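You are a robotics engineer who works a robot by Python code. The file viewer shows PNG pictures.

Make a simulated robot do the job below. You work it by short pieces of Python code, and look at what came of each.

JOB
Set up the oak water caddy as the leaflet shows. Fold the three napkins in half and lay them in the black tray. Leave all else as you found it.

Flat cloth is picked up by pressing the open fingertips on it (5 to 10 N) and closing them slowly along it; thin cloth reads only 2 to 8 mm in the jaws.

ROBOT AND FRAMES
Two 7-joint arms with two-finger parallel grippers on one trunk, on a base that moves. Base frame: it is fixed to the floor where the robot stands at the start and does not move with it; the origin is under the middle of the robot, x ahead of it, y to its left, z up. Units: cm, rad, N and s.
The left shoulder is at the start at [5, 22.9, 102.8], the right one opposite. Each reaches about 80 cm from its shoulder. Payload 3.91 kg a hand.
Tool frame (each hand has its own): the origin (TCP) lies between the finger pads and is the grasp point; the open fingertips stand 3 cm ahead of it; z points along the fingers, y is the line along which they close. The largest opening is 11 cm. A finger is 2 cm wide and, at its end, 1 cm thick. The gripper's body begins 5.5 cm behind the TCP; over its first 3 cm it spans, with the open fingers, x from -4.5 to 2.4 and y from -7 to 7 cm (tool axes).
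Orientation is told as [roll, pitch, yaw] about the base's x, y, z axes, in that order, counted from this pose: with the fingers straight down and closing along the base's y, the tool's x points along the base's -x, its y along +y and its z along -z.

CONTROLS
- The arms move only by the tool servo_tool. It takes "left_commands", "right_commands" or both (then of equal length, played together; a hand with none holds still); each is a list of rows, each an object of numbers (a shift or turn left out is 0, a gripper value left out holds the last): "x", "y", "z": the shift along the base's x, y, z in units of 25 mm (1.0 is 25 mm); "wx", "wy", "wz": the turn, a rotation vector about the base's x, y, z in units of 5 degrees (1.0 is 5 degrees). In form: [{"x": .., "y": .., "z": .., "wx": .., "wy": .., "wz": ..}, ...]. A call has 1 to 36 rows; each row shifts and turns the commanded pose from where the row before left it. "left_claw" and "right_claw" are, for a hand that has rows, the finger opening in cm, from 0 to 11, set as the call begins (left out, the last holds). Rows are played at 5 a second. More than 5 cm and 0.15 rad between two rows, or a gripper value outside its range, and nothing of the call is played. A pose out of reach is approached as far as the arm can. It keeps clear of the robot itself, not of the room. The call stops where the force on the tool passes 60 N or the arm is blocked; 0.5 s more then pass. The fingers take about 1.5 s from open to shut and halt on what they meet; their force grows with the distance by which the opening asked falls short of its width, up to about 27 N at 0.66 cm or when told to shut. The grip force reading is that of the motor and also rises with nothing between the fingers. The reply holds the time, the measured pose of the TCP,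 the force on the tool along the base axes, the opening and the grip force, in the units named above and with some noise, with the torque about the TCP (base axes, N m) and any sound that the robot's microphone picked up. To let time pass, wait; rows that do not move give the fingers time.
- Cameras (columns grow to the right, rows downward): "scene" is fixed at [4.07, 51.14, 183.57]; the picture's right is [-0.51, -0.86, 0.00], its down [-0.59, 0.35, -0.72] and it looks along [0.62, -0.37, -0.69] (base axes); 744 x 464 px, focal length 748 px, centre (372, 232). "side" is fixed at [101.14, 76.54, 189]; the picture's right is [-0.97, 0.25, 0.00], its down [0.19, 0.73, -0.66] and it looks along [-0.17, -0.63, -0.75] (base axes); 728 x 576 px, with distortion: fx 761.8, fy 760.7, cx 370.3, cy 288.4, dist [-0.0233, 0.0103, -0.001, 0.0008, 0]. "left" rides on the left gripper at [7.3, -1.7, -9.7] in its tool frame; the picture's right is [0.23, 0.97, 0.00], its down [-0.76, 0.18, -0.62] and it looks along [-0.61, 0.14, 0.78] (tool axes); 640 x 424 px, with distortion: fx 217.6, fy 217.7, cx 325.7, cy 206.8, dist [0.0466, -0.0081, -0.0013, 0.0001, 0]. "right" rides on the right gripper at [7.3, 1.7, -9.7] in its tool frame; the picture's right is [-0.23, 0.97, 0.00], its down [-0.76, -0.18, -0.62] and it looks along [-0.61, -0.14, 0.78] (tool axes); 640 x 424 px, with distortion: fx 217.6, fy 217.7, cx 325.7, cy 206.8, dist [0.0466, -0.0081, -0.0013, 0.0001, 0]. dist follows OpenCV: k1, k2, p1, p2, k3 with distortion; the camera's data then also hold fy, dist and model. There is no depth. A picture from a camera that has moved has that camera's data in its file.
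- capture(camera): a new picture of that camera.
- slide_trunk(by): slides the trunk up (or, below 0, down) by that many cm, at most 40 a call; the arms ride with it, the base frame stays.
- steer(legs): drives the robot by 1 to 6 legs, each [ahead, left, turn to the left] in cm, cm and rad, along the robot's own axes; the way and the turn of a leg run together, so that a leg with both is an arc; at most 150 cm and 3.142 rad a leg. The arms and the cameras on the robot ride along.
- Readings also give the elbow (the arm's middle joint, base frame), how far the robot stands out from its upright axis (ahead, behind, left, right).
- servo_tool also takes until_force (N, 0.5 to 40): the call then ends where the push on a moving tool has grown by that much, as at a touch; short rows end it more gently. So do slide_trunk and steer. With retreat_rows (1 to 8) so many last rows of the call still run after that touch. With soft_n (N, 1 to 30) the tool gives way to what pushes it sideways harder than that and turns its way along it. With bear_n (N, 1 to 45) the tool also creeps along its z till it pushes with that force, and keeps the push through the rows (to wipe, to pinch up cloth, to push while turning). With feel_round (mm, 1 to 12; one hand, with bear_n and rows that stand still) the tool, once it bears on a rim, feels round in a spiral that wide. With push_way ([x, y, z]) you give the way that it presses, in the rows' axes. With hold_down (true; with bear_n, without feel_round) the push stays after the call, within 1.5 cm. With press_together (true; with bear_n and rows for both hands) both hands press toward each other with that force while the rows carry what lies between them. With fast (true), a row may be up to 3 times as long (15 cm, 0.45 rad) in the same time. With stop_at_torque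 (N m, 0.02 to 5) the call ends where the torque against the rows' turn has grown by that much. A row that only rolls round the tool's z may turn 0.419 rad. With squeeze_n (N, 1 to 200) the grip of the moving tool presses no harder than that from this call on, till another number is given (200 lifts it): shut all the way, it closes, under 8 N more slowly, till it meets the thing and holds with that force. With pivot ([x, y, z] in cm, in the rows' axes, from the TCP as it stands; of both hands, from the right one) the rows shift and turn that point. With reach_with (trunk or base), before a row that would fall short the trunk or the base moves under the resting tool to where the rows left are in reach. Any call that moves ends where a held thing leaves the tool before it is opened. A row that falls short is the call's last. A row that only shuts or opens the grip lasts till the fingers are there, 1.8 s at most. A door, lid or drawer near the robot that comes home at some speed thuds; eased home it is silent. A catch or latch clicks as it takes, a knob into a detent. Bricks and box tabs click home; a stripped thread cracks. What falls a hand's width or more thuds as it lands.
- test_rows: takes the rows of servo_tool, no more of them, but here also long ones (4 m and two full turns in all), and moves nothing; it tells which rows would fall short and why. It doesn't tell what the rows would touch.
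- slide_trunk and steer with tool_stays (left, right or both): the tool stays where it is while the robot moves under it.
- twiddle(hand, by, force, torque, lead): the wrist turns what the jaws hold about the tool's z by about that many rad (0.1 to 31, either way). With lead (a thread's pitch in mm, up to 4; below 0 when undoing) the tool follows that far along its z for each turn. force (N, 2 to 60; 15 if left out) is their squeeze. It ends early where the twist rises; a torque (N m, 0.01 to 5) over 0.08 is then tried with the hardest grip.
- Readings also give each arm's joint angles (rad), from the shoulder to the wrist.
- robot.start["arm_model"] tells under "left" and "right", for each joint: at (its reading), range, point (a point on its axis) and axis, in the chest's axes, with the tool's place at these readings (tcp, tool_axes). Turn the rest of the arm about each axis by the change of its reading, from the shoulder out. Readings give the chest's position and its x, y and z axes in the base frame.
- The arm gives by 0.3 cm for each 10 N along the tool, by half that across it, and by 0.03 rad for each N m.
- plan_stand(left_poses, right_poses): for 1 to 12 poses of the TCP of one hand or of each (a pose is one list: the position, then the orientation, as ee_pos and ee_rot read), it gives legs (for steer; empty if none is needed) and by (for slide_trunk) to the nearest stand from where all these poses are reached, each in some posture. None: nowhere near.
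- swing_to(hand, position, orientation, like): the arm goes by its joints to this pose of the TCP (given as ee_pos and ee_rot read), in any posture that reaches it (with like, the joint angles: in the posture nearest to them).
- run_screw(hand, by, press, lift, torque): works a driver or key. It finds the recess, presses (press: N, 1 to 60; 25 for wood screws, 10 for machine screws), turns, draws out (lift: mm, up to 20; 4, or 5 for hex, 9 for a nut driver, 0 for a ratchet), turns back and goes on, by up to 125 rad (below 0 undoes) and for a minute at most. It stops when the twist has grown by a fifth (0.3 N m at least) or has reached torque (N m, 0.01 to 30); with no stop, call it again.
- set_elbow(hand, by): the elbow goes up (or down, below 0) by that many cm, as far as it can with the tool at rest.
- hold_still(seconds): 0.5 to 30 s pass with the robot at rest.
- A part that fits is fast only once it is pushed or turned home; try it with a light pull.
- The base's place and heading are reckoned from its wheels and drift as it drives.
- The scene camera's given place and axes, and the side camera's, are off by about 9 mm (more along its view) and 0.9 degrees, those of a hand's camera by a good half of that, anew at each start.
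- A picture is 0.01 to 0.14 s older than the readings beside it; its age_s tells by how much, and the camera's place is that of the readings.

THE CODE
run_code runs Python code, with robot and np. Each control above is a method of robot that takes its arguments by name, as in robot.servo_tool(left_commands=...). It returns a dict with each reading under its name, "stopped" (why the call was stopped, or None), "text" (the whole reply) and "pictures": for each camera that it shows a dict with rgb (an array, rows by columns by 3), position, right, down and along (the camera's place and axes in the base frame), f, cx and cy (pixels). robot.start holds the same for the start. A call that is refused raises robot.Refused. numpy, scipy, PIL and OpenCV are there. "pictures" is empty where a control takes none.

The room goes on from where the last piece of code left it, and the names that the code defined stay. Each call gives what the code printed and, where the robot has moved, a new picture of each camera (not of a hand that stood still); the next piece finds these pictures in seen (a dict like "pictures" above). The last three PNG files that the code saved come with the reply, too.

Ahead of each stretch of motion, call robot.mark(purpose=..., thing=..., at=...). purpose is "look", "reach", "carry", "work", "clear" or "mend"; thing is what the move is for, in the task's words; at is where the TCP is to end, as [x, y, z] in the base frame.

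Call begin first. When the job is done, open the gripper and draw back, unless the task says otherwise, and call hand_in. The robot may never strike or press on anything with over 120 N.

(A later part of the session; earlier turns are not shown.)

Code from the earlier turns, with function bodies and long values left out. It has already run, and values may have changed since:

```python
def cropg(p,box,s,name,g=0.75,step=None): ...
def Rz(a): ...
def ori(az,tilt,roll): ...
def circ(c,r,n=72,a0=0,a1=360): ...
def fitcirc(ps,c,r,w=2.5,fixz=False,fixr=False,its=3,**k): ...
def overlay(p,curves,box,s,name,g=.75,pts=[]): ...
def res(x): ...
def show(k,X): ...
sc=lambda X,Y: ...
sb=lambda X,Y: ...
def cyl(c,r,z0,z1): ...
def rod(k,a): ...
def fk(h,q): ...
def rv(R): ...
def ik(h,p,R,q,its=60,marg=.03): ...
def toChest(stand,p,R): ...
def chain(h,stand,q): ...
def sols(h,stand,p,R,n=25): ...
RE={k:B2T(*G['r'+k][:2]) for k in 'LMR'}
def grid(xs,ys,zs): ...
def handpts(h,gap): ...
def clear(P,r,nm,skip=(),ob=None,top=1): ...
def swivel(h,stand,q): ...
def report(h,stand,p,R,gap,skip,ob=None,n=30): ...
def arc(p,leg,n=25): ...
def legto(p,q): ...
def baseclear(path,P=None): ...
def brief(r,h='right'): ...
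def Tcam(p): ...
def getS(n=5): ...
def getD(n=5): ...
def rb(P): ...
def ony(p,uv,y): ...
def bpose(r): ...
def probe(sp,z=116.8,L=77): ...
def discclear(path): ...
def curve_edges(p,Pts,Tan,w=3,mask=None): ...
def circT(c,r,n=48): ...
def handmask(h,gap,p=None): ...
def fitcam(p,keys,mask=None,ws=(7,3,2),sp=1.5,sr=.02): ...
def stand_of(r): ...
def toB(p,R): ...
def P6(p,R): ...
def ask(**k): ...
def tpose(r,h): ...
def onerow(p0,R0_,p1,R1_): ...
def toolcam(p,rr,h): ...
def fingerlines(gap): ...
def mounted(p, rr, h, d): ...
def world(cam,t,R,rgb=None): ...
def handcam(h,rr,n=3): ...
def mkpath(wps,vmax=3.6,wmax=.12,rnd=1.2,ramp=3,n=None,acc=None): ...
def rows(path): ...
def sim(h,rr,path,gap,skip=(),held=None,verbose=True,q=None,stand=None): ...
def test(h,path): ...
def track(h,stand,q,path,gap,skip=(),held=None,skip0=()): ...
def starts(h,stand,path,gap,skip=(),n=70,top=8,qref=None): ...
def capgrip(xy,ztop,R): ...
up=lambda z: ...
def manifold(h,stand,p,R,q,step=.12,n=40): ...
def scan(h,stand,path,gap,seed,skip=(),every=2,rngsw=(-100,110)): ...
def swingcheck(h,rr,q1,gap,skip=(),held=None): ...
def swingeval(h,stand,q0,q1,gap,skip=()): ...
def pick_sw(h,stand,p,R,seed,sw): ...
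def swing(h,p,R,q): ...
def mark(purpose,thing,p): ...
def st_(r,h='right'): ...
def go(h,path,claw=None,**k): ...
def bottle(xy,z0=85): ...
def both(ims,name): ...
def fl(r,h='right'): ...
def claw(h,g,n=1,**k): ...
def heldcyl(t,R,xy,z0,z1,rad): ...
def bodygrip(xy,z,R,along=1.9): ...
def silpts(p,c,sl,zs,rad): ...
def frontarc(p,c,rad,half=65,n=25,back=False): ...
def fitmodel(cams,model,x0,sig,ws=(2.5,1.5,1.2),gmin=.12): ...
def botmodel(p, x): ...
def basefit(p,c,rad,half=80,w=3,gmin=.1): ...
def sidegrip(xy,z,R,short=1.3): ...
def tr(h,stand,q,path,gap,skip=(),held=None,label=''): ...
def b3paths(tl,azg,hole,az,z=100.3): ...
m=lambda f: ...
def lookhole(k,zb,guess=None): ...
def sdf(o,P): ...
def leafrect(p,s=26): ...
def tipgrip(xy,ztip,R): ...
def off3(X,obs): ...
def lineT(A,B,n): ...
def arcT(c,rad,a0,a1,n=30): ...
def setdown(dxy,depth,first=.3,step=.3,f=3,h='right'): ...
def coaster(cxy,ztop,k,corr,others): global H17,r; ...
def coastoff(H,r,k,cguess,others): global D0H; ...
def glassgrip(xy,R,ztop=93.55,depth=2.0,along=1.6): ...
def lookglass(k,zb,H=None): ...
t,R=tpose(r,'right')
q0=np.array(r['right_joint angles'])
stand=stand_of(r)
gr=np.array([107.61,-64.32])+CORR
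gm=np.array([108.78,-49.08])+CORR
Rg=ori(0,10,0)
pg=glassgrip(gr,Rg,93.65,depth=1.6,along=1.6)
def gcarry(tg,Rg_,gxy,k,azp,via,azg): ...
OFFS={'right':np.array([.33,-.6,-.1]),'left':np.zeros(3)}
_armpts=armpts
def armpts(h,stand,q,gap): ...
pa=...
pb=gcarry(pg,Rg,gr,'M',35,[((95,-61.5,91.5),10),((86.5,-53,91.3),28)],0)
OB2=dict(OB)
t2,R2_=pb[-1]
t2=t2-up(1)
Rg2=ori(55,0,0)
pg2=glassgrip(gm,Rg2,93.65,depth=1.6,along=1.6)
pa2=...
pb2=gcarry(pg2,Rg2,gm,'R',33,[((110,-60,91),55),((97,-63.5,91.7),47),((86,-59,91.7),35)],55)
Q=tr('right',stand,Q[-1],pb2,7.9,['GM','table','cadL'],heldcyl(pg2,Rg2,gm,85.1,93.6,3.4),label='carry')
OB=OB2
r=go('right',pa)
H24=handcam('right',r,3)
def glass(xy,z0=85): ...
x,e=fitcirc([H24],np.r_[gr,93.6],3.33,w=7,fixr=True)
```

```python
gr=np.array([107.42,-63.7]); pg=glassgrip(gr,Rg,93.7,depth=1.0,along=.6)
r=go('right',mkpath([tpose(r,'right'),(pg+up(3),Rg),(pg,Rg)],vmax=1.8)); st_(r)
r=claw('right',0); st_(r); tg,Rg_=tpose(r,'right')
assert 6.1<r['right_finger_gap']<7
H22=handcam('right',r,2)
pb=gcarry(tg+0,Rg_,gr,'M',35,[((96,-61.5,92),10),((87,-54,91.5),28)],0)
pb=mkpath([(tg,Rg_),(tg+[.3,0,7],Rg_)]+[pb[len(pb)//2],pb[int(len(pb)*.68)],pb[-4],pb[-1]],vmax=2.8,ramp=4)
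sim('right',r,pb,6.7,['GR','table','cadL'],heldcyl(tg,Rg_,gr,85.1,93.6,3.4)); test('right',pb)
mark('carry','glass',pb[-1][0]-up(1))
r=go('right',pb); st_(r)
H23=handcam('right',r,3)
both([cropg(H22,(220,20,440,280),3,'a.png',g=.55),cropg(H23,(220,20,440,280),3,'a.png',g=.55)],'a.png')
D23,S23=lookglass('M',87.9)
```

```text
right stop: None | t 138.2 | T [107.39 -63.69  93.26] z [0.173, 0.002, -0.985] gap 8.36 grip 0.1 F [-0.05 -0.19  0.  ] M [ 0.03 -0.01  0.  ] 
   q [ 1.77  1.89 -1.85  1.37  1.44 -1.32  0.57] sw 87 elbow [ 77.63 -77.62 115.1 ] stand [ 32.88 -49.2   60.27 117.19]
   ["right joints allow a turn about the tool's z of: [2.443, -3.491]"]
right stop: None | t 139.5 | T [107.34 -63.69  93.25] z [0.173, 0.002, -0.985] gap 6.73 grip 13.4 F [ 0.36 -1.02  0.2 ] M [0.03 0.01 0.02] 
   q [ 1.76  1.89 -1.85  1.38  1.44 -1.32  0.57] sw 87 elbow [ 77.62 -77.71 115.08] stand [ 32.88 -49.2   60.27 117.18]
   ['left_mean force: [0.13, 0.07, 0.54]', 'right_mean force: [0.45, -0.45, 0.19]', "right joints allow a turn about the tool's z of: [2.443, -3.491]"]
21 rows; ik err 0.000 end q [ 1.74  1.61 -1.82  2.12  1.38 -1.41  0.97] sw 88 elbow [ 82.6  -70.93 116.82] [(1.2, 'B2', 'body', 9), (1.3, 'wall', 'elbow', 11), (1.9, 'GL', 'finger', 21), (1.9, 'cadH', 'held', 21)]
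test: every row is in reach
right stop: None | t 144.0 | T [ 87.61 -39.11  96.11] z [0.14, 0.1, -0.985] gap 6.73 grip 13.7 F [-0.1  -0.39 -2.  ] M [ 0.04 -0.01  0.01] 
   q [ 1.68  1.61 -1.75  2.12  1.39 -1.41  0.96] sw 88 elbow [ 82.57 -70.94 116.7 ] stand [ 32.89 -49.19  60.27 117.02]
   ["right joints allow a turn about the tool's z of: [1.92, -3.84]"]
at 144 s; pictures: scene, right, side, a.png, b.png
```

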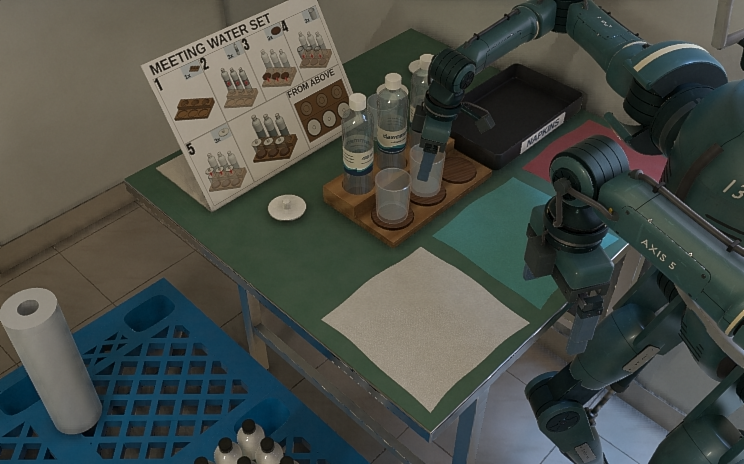

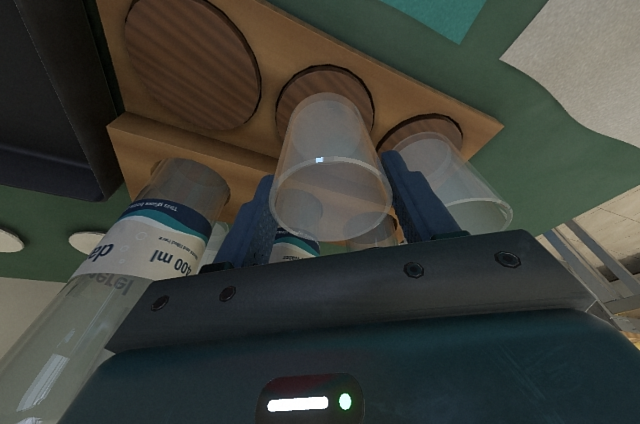

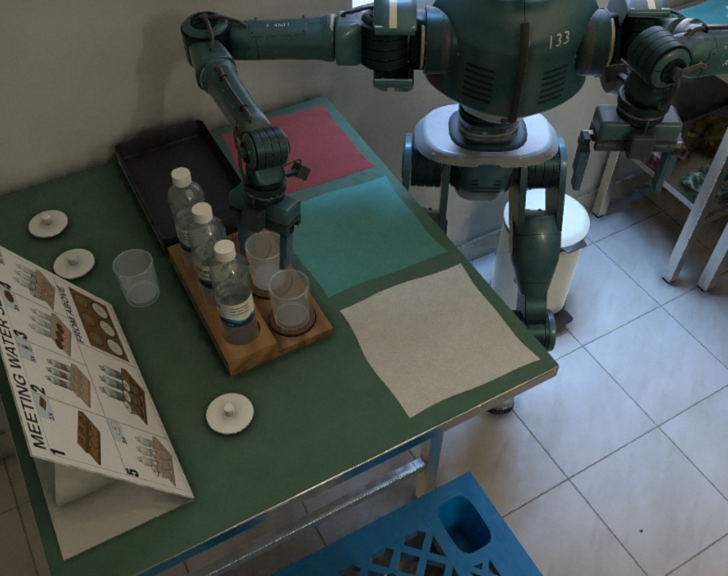

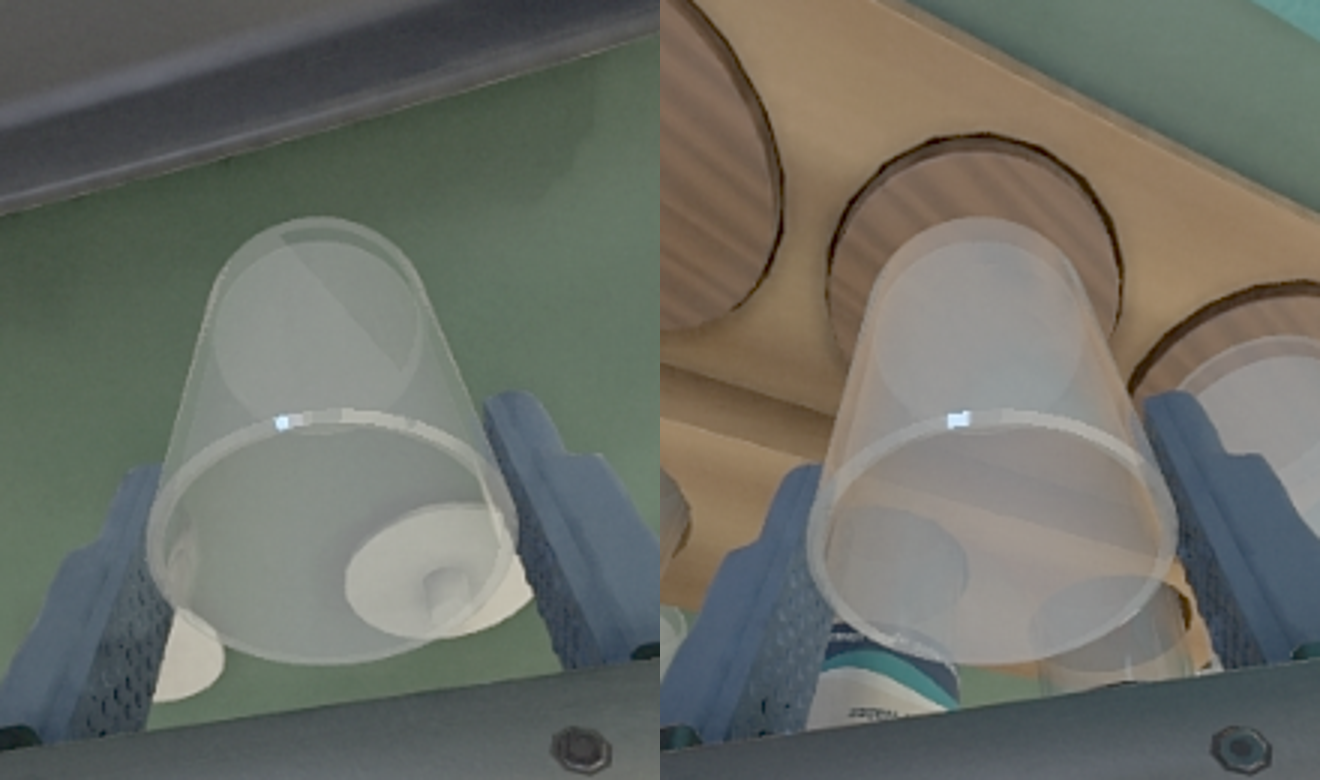

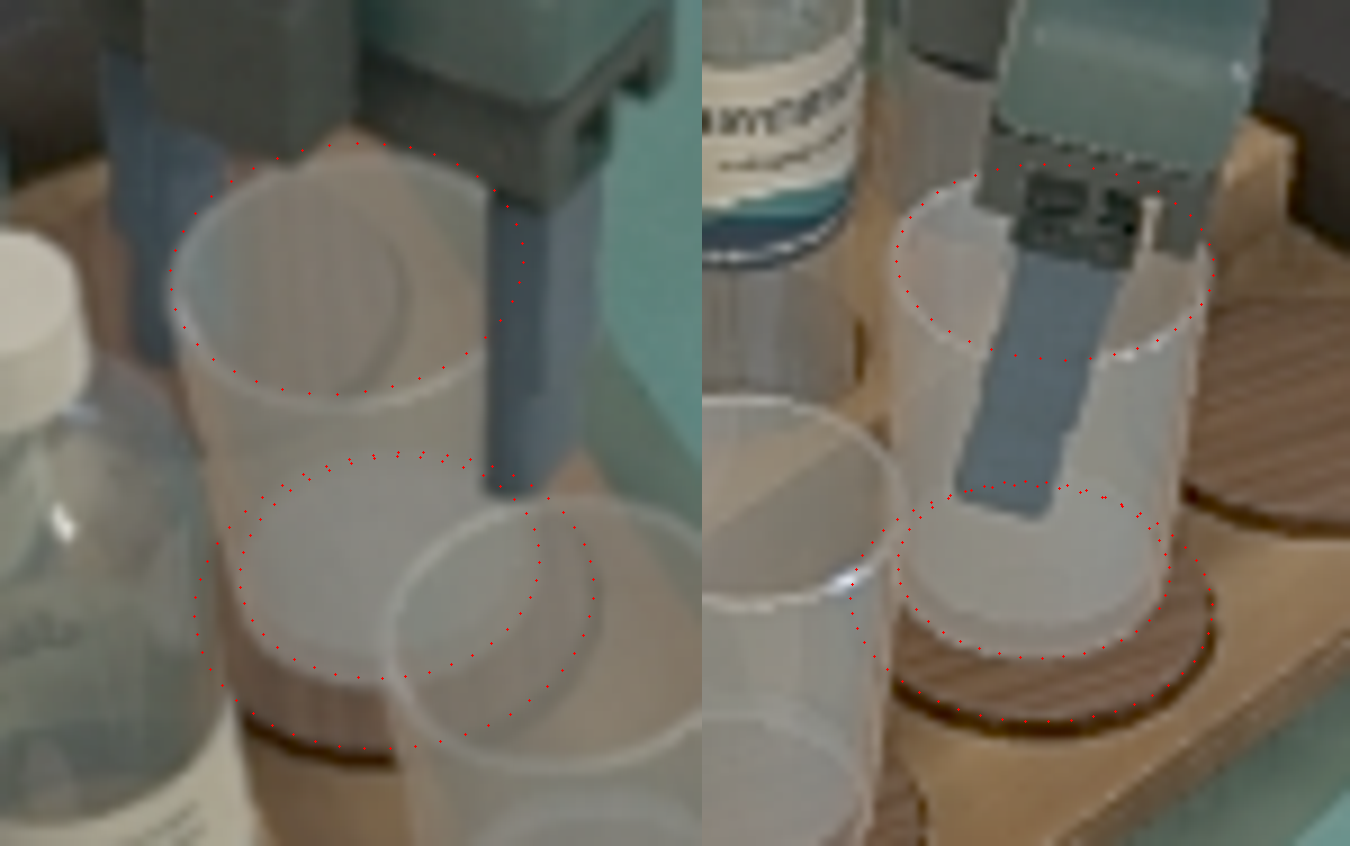

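```python
r=setdown([-.05,-.03],1.5,f=2.5)
t2,R2_=tpose(r,'right'); assert t2[2]<95.6
OB['GR']=('cyl',*RE['M'],3.4,87,95.5)
pg2=glassgrip(gm,Rg2,93.7,depth=1.0,along=.6)
pa2=mkpath([(t2,R2_),(t2+up(8),R2_),(np.array([85.5,-52,102.5]),ori(35,6,0)),(np.array([89,-60,102]),ori(40,1,0)),(np.array([100,-62.5,102]),ori(47,0,0)),(np.array([110,-59,101]),Rg2),(pg2+[1,-1,6.5],Rg2),(pg2+up(5.3),Rg2)],vmax=3.4)
sim('right',r,pa2[2:],7.9); test('right',pa2)
```

```text
right stop: stopped in row 4 (right hand): the force on the tool changed by as much as was asked; the commanded pose now lies on the row's line, as far along as the tool got | t 145.4 | T [ 87.51 -39.09  95.44] z [0.139, 0.102, -0.985] gap 6.73 grip 13.6 F [-0.03 -0.1  -2.1 ] M [ 0.01 -0.    0.  ] 
   q [ 1.66  1.61 -1.76  2.12  1.38 -1.39  0.97] sw 87 elbow [ 82.59 -70.85 116.71] stand [ 32.88 -49.19  60.27 117.01]
   ["right joints allow a turn about the tool's z of: [1.92, -3.84]"]
went down 0.6700000000000017
20 rows; ik err 0.000 end q [ 1.68  1.46 -1.68  1.12  1.58 -1.58 -0.24] sw 89 elbow [ 84.49 -66.68 117.39] [(0.5, 'GR', 'finger', 0), (1.3, 'wall', 'elbow', 8), (1.8, 'GL', 'finger', 0), (2.1, 'B1', 'body', 0)]
test: every row is in reach
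at 145 s; pictures: scene, right, side
```

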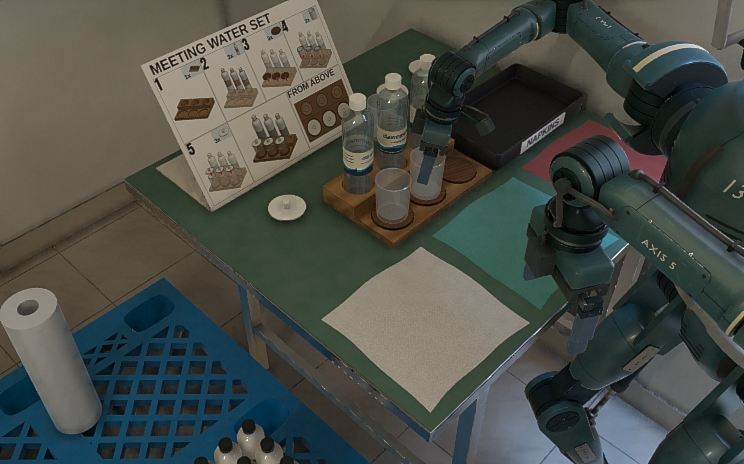

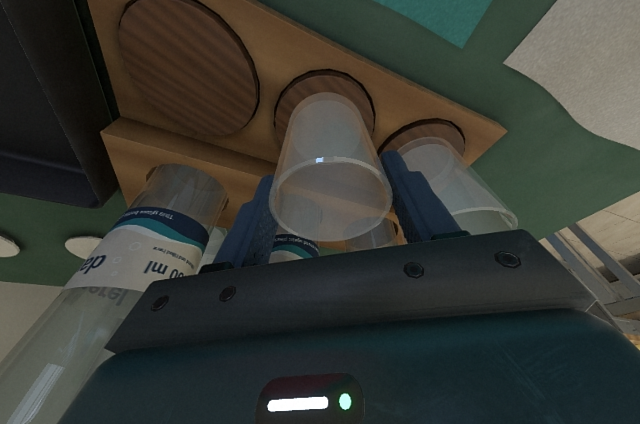

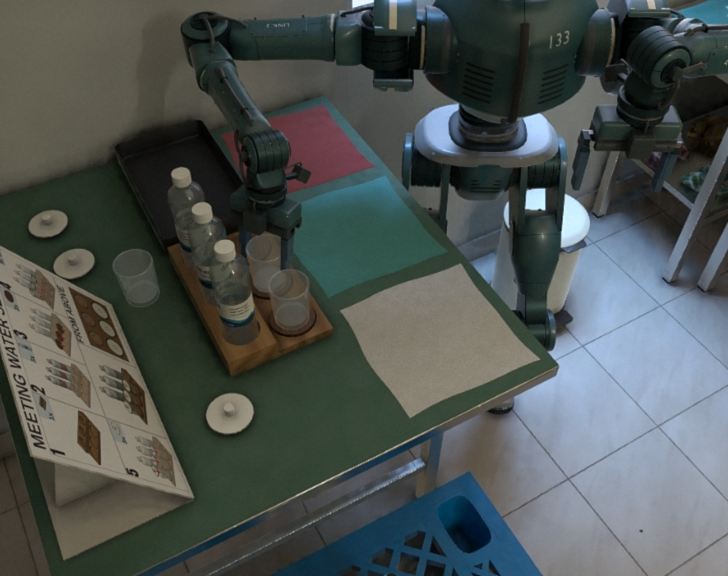

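```python
pa2=mkpath([(t2,R2_),(t2+[-.5,0,9],R2_),(np.array([88.5,-42,115.5]),ori(35,22,0)),(np.array([100,-48.5,117.5]),ori(42,20,0)),(np.array([110,-50,113]),ori(52,7,0)),(pg2+[.8,-.3,10],Rg2),(pg2+up(5.3),Rg2)],vmax=3.4)
tr('right',stand_of(r),np.array(r['right_joint angles']),pa2[2:],7.9); test('right',pa2)
```

```text
mg 0.12 sp 0.19 19 rows; ik err 0.000 end q [ 1.63  1.46 -1.62  1.12  1.57 -1.58 -0.24] sw 90 elbow [ 84.49 -66.68 117.24] [(0.4, 'GR', 'finger', 0), (1.8, 'GL', 'finger', 0), (2.1, 'B2', 'body', 19), (2.1, 'GM', 'finger', 19)]
test: every row is in reach
at 145 s; pictures: scene, side
```

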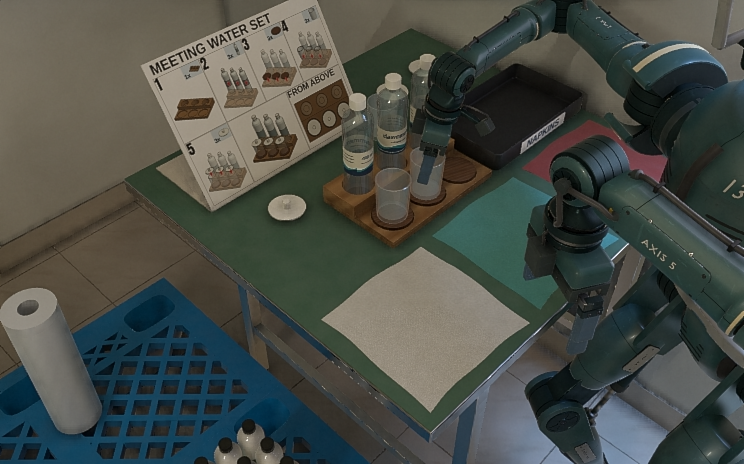

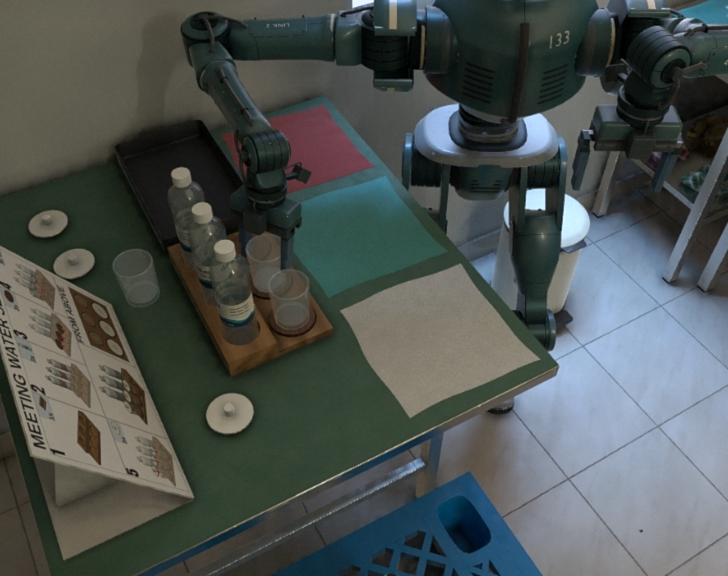

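```python
mark('clear','glass',t2+up(8))
r=robot.servo_tool(right_commands=[{'z':-.08}],right_claw=8.2); st_(r)
mark('reach','glass',pg2)
pa2[0]=tpose(r,'right')
r=go('right',pa2); st_(r)
H24=handcam('right',r,3)
x,e=fitcirc([H24],np.r_[gm,93.7],3.33,w=7,fixr=True); print(x,e,gm)
overlay(H24,glass(x[:2],85.2)+fl(r),(200,0,460,240),4,'a.png',g=.55)
```

```text
right stop: None | t 146.0 | T [ 87.53 -39.08  95.23] z [0.139, 0.102, -0.985] gap 8.23 grip 0.0 F [ 0.14 -0.24  0.  ] M [0.01 0.01 0.01] 
   q [ 1.66  1.61 -1.76  2.11  1.37 -1.38  0.97] sw 87 elbow [ 82.59 -70.85 116.71] stand [ 32.88 -49.19  60.27 117.02]
   ["right joints allow a turn about the tool's z of: [1.92, -3.84]"]
right stop: None | t 150.5 | T [108.42 -48.55  98.57] z [0.004, 0.003, -1.0] gap 8.23 grip 0.1 F [-0.1   0.03  0.  ] M [-0.01 -0.01  0.  ] 
   q [ 1.6   1.47 -1.58  1.13  1.57 -1.58 -0.24] sw 90 elbow [ 84.45 -66.84 117.1 ] stand [ 32.88 -49.2   60.27 117.02]
   ["right joints allow a turn about the tool's z of: [3.142, -2.618]"]
[108.64 -48.66  93.87   3.33] 0.007678907323840356 [108.43 -48.48]
at 151 s; pictures: scene, right, side, a.png
```

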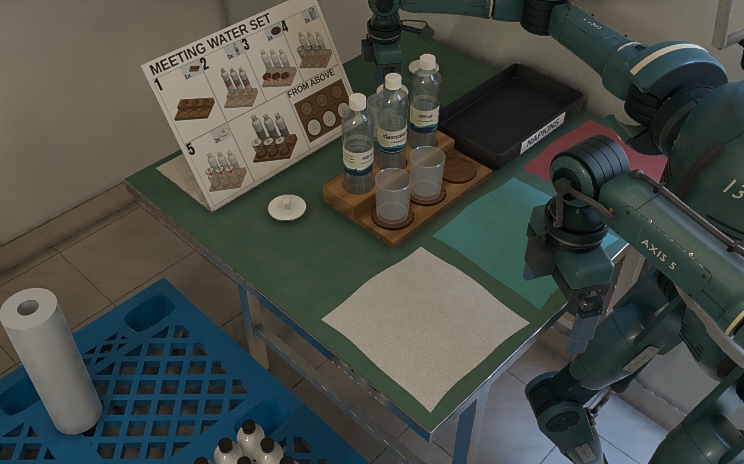

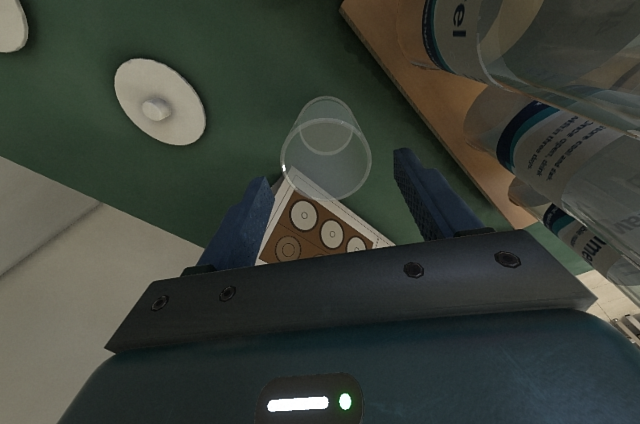

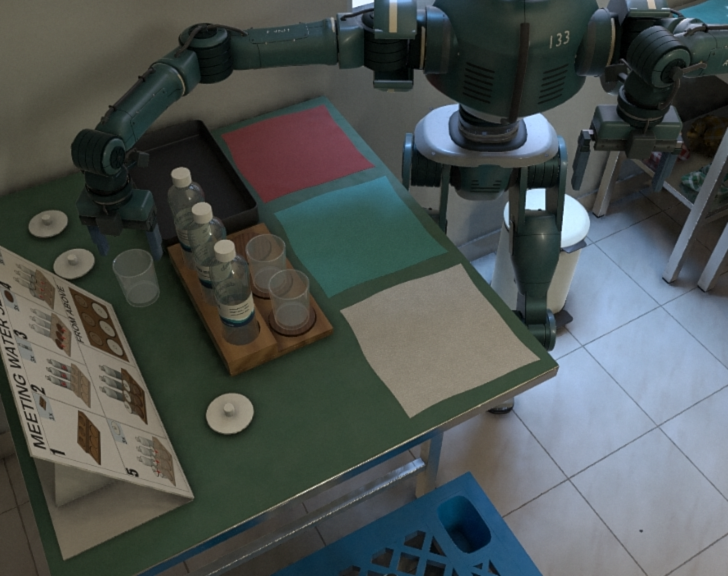

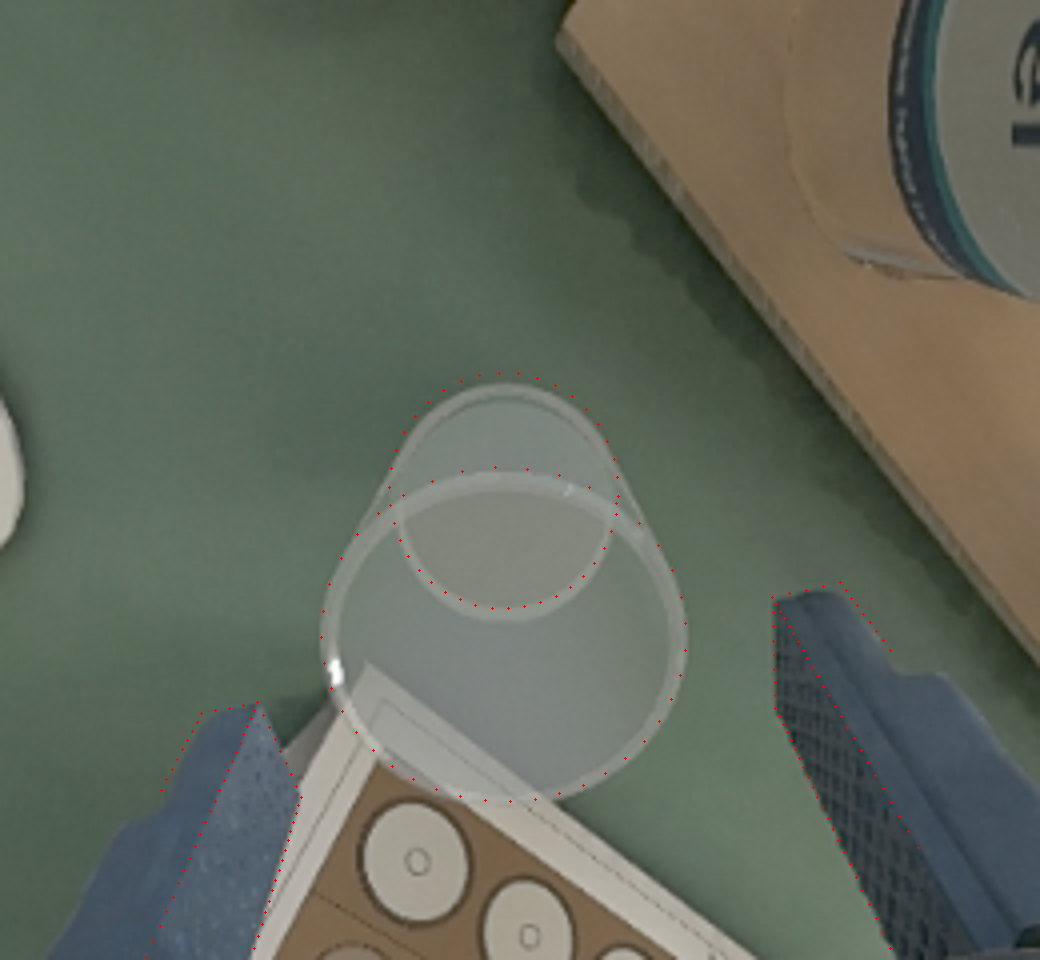

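```python
import inspect
t,R=tpose(r,'right'); stand=stand_of(r); print(t,stand)
gm_new=np.array([108.66,-48.64])
pg2=glassgrip(gm_new,Rg2,93.7,depth=1.0,along=.6); print(pg2)
pd=mkpath([(t,R),(pg2,Rg2)],vmax=2.2,ramp=2)
qg=sim('right',r,pd,8.23,skip=('GM',))
held=heldcyl(pg2,Rg2,gm_new,85.15,93.65,3.3)
for azp,via in [(33,[((110,-60,91.7),55),((97,-63.5,92),47),((86,-59,92),35)]),
                (33,[((108.5,-58,92),55),((97,-62,92.5),47),((88,-58,92.5),35)]),
                (20,[((108.5,-58,92),50),((97,-62,92.5),35),((88,-58,92.5),22)]),
                (45,[((108.5,-58,92),55),((97,-62,92.5),55),((88,-58,92.5),47)])]:
    pc=gcarry(pg2,Rg2,gm_new,'R',azp,via,55)
    tr('right',stand,qg,pc,6.7,('GM','table','cadL'),held,label=str(azp))
```

```text
[108.42 -48.55  98.57] (np.float64(32.87874616294846), np.float64(-49.19929420990103), np.float64(60.270006615237456), np.float64(117.02))
[108.66 -48.64  93.3 ]
5 rows; ik err 0.000 end q [ 1.49  1.44 -1.65  1.1   1.63 -1.43 -0.26] sw 82 elbow [ 84.64 -66.25 116.41] [(1.8, 'B2', 'fore', 5), (3.2, 'cadH', 'finger', 5), (3.7, 'leaf', 'finger', 5), (4.9, 'B1', 'body', 0)]
33 mg 0.31 sp 0.15 24 rows; ik err 0.000 end q [ 1.62  1.85 -1.68  2.12  1.53 -1.53  0.75] sw 89 elbow [ 78.25 -77.09 116.47] [(0.3, 'wall', 'elbow', 17), (1.1, 'B2', 'body', 23), (1.5, 'tray', 'held', 20), (1.7, 'GR', 'finger', 24)]
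33 mg 0.31 sp 0.13 22 rows; ik err 0.000 end q [ 1.62  1.85 -1.68  2.12  1.53 -1.53  0.75] sw 89 elbow [ 78.25 -77.09 116.46] [(1.1, 'B2', 'body', 21), (1.5, 'wall', 'elbow', 15), (1.7, 'GR', 'finger', 22), (1.7, 'tray', 'held', 18)]
20 mg 0.31 sp 0.14 22 rows; ik err 0.000 end q [ 1.62  1.85 -1.68  2.12  1.53 -1.53  0.97] sw 89 elbow [ 78.25 -77.09 116.46] [(1.0, 'GR', 'finger', 22), (1.3, 'B2', 'body', 22), (1.5, 'wall', 'elbow', 15), (1.7, 'tray', 'held', 18)]
45 mg 0.31 sp 0.13 22 rows; ik err 0.000 end q [ 1.62  1.85 -1.68  2.12  1.53 -1.53  0.54] sw 89 elbow [ 78.25 -77.09 116.47] [(1.2, 'B2', 'body', 22), (1.5, 'wall', 'elbow', 15), (1.7, 'tray', 'held', 18), (2.1, 'cadH', 'held', 21)]
at 151 s; pictures: none, as the robot has not moved
```

```python
mark('reach','glass',pg2)
r=go('right',pd); st_(r,'right')
r=claw('right',0,squeeze_n=15); st_(r,'right')
tg,Rg_=tpose(r,'right'); print(tg)
```

```text
right stop: None | t 152.0 | T [108.64 -48.61  93.27] z [-0.001, -0.002, -1.0] gap 8.23 grip 0.1 F [ 0.02 -0.32  0.1 ] M [ 0.04 -0.01  0.  ] 
   q [ 1.47  1.44 -1.62  1.09  1.63 -1.43 -0.26] sw 82 elbow [ 84.6  -66.2  116.28] stand [ 32.88 -49.18  60.27 117.02]
   ["right joints allow a turn about the tool's z of: [3.142, -2.618]"]
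right stop: None | t 153.0 | T [108.68 -48.62  93.33] z [-0.001, -0.002, -1.0] gap 6.7 grip 13.0 F [ 0.22 -0.37  0.  ] M [0.05 0.02 0.  ] 
   q [ 1.48  1.44 -1.62  1.09  1.63 -1.44 -0.26] sw 83 elbow [ 84.6  -66.2  116.28] stand [ 32.88 -49.19  60.27 117.02]
   ['left_mean force: [0.22, 0.19, 0.41]', 'right_mean force: [0.31, -0.15, 0.06]', "right joints allow a turn about the tool's z of: [3.142, -2.618]"]
[108.68 -48.62  93.33]
at 153 s; pictures: scene, right, side
```

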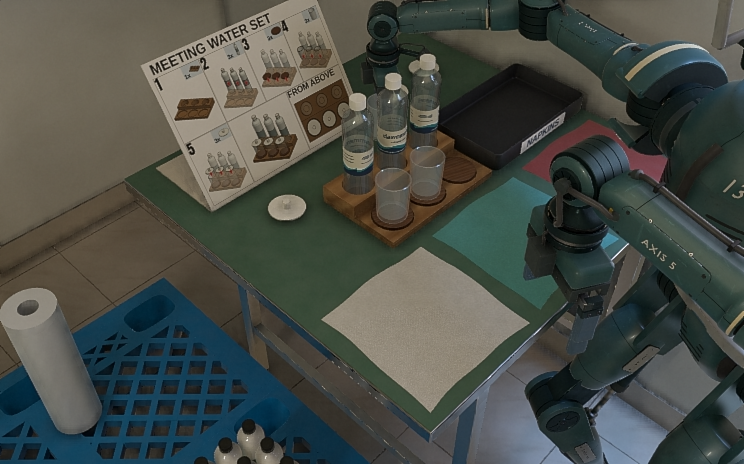

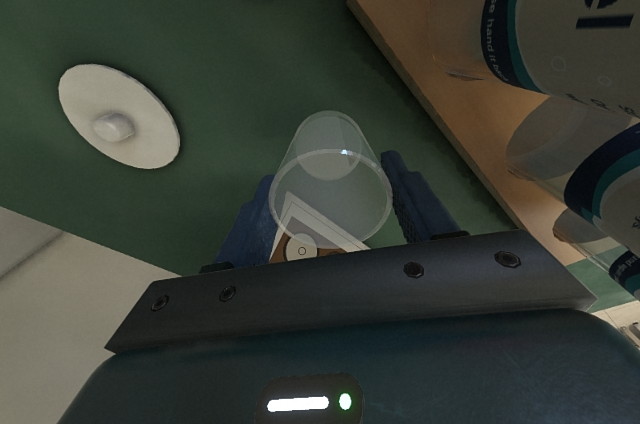

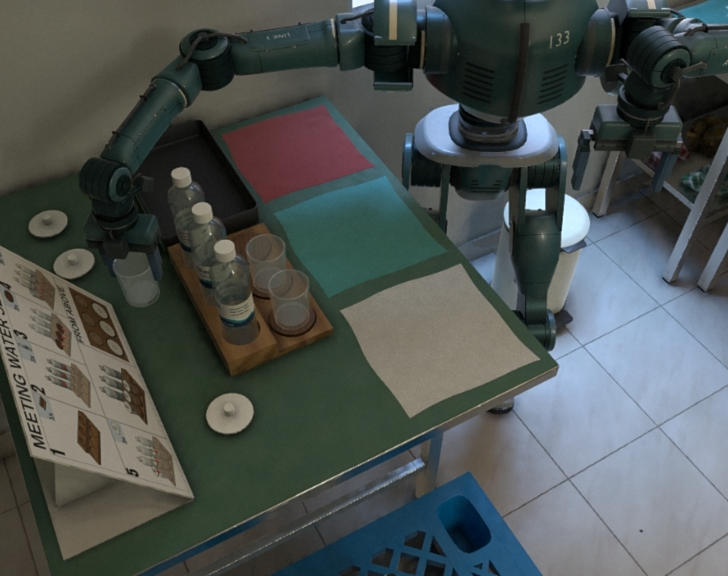

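```python
gxy=np.array([108.67,-48.63])
held=heldcyl(tg,Rg_,gxy,85.15,93.65,3.3)
pc=gcarry(tg,Rg_,gxy,'R',38,[((108.3,-58,92.3),55),((97,-62,92.7),48),((87.5,-57.5,92.7),39)],55)
Q=tr('right',stand_of(r),np.array(r['right_joint angles']),pc,6.7,('GM','table','cadL'),held)
print(np.array([p for p,_ in pc])); test('right',pc)
for i,q in enumerate(Q): 
    P,rad,nm=armpts('right',stand_of(r),q,6.7); print(i,chain('right',stand_of(r),q)[2][3],clear(P,rad,nm,('GM','table','cadL'),top=2))
```

```text
mg 0.31 sp 0.13 22 rows; ik err 0.000 end q [ 1.6   1.85 -1.66  2.12  1.53 -1.53  0.65] sw 88 elbow [ 78.28 -77.05 116.64] [(1.1, 'B2', 'body', 21), (1.5, 'wall', 'elbow', 15), (1.8, 'tray', 'held', 18), (2.0, 'GR', 'finger', 22)]
[[108.68 -48.62  93.33]
 [108.68 -48.62  93.66]
 [108.68 -48.62  94.67]
 [108.68 -48.67  96.3 ]
 [108.65 -49.21  98.19]
 [108.58 -51.16  99.23]
 [108.47 -53.75  99.73]
 [108.24 -56.29 100.18]
 [107.08 -58.16 100.48]
 [104.79 -59.23 100.6 ]
 [102.28 -60.12 100.69]
 [ 99.76 -61.   100.78]
 [ 97.25 -61.49 100.85]
 [ 94.81 -60.9  100.88]
 [ 92.38 -59.8  100.88]
 [ 90.   -58.63 100.87]
 [ 88.12 -57.17 100.67]
 [ 87.48 -54.97 100.02]
 [ 87.38 -52.47  99.16]
 [ 87.38 -50.42  98.22]
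 [ 87.47 -49.27  97.2 ]
 [ 87.57 -48.7   96.44]
 [ 87.6  -48.52  96.18]]
test: every row is in reach
0 [ 84.66 -66.19 116.34] [(1.8, 'B2', 'fore'), (3.8, 'cadH', 'finger')]
1 [ 84.64 -66.24 116.39] [(2.0, 'B2', 'fore'), (3.9, 'cadH', 'finger')]
2 [ 84.61 -66.35 116.55] [(2.3, 'B2', 'body'), (4.5, 'cadH', 'finger')]
3 [ 84.56 -66.5  116.78] [(2.2, 'B2', 'body'), (5.2, 'B1', 'body')]
4 [ 84.4  -66.93 117.04] [(2.1, 'B2', 'body'), (5.5, 'B1', 'body')]
5 [ 83.89 -68.23 117.14] [(1.8, 'B2', 'body'), (6.6, 'B1', 'body')]
6 [ 83.16 -69.83 117.14] [(2.5, 'B2', 'body'), (8.4, 'B1', 'body')]
7 [ 82.35 -71.38 117.1 ] [(3.8, 'B2', 'body'), (8.4, 'tray', 'finger')]
8 [ 81.22 -73.24 117.01] [(4.0, 'B2', 'body'), (8.3, 'tray', 'finger')]
9 [ 79.65 -75.42 116.87] [(3.2, 'B2', 'body'), (8.2, 'tray', 'finger')]
10 [ 77.92 -77.44 116.72] [(2.9, 'B2', 'body'), (6.5, 'wall', 'elbow')]
11 [ 76.11 -79.22 116.55] [(3.6, 'B2', 'body'), (4.7, 'wall', 'elbow')]
12 [ 74.4  -80.66 116.39] [(3.2, 'wall', 'elbow'), (4.6, 'B2', 'body')]
13 [ 73.26 -81.51 116.26] [(2.4, 'wall', 'elbow'), (4.5, 'B2', 'body')]
14 [ 72.52 -82.01 116.16] [(1.9, 'wall', 'elbow'), (4.2, 'B2', 'body')]
15 [ 71.98 -82.36 116.08] [(1.5, 'wall', 'elbow'), (4.6, 'B2', 'body')]
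16 [ 72.07 -82.3  116.06] [(1.6, 'wall', 'elbow'), (4.9, 'B2', 'body')]
17 [ 73.44 -81.37 116.18] [(2.5, 'wall', 'elbow'), (3.9, 'B2', 'body')]
18 [ 75.31 -79.91 116.35] [(2.4, 'B2', 'body'), (4.0, 'wall', 'elbow')]
19 [ 76.83 -78.54 116.49] [(1.5, 'B2', 'body'), (4.4, 'GR', 'finger')]
20 [ 77.7  -77.67 116.58] [(1.2, 'B2', 'body'), (3.0, 'GR', 'finger')]
21 [ 78.14 -77.2  116.63] [(1.1, 'B2', 'body'), (2.2, 'GR', 'finger')]
22 [ 78.28 -77.05 116.64] [(1.1, 'B2', 'body'), (2.0, 'GR', 'finger')]
at 153 s; pictures: scene, side
```

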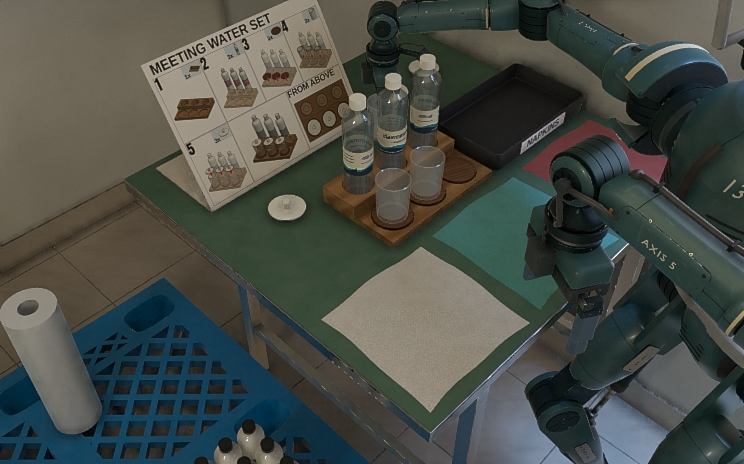

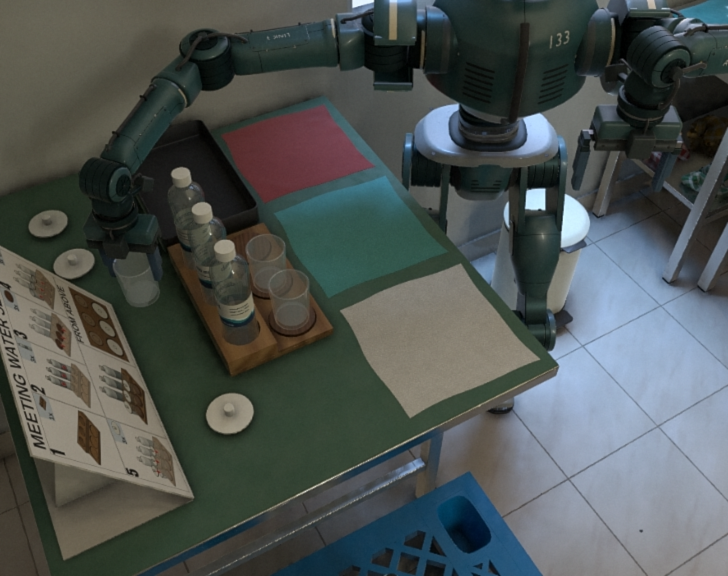

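```python
mark('carry','glass',pc[-1][0]-up(.9))
r=go('right',pc); st_(r,'right')
Dn,Sn=lookglass('R',87.95)
```

```text
right stop: None | t 157.7 | T [ 87.57 -48.46  96.09] z [-0.005, -0.001, -1.0] gap 6.7 grip 13.1 F [ 0.12 -0.34 -1.9 ] M [0.06 0.02 0.  ] 
   q [ 1.67  1.85 -1.72  2.12  1.52 -1.54  0.66] sw 89 elbow [ 78.33 -76.95 116.19] stand [ 32.89 -49.2   60.27 117.17]
   ["right joints allow a turn about the tool's z of: [2.269, -3.665]"]
at 158 s; pictures: scene, right, side, b.png
```

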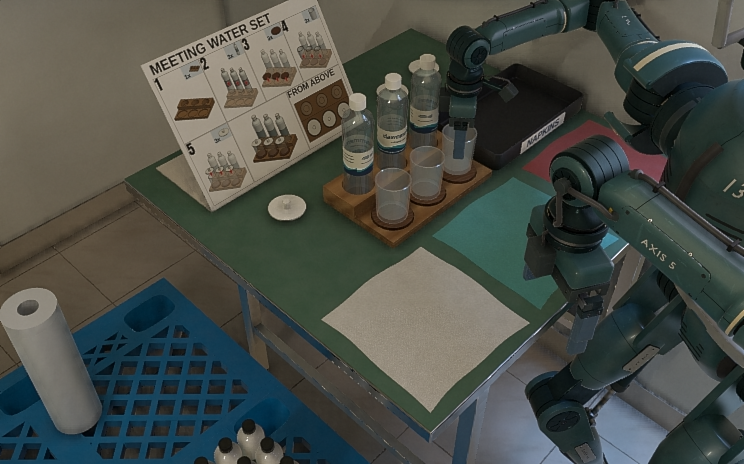

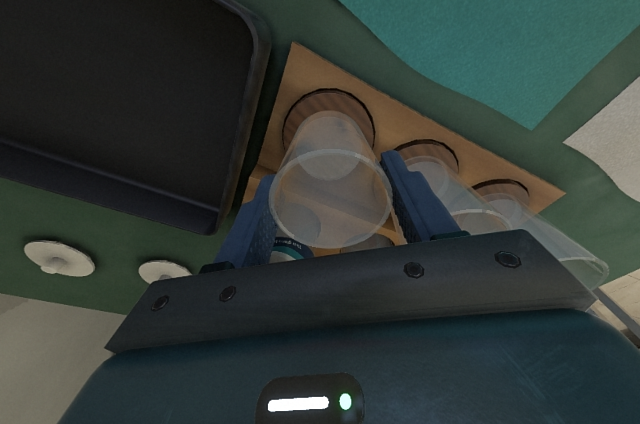

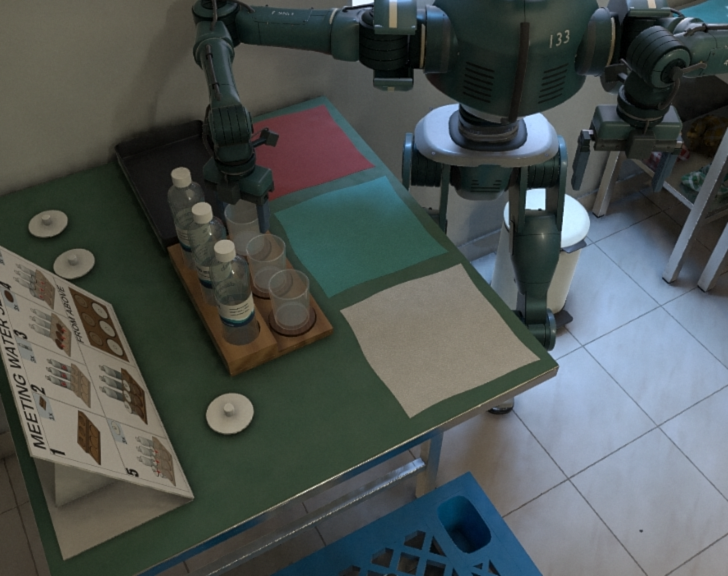

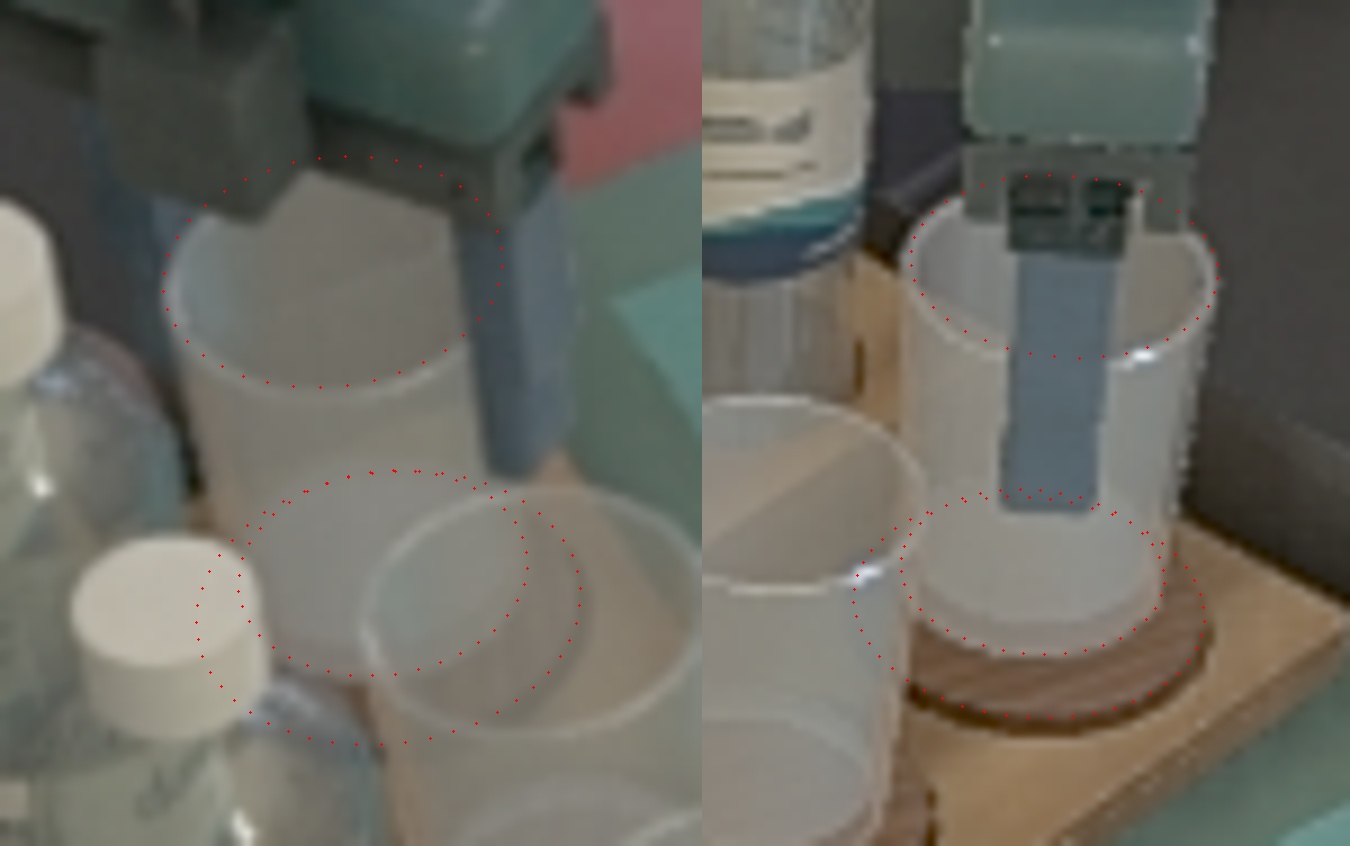

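```python
r=setdown([0,-.03],1.5,f=2.5)
```

```text
right stop: stopped in row 4 (right hand): the force on the tool changed by as much as was asked; the commanded pose now lies on the row's line, as far along as the tool got | t 159.1 | T [ 87.63 -48.5   95.43] z [-0.005, -0.002, -1.0] gap 6.7 grip 12.9 F [ 0.05 -0.22 -1.8 ] M [0.03 0.01 0.01] 
   q [ 1.66  1.85 -1.73  2.11  1.51 -1.52  0.66] sw 88 elbow [ 78.33 -76.95 116.19] stand [ 32.88 -49.21  60.27 117.17]
   ["right joints allow a turn about the tool's z of: [2.269, -3.665]"]
went down 0.6599999999999966
at 159 s; pictures: scene, right, side
```

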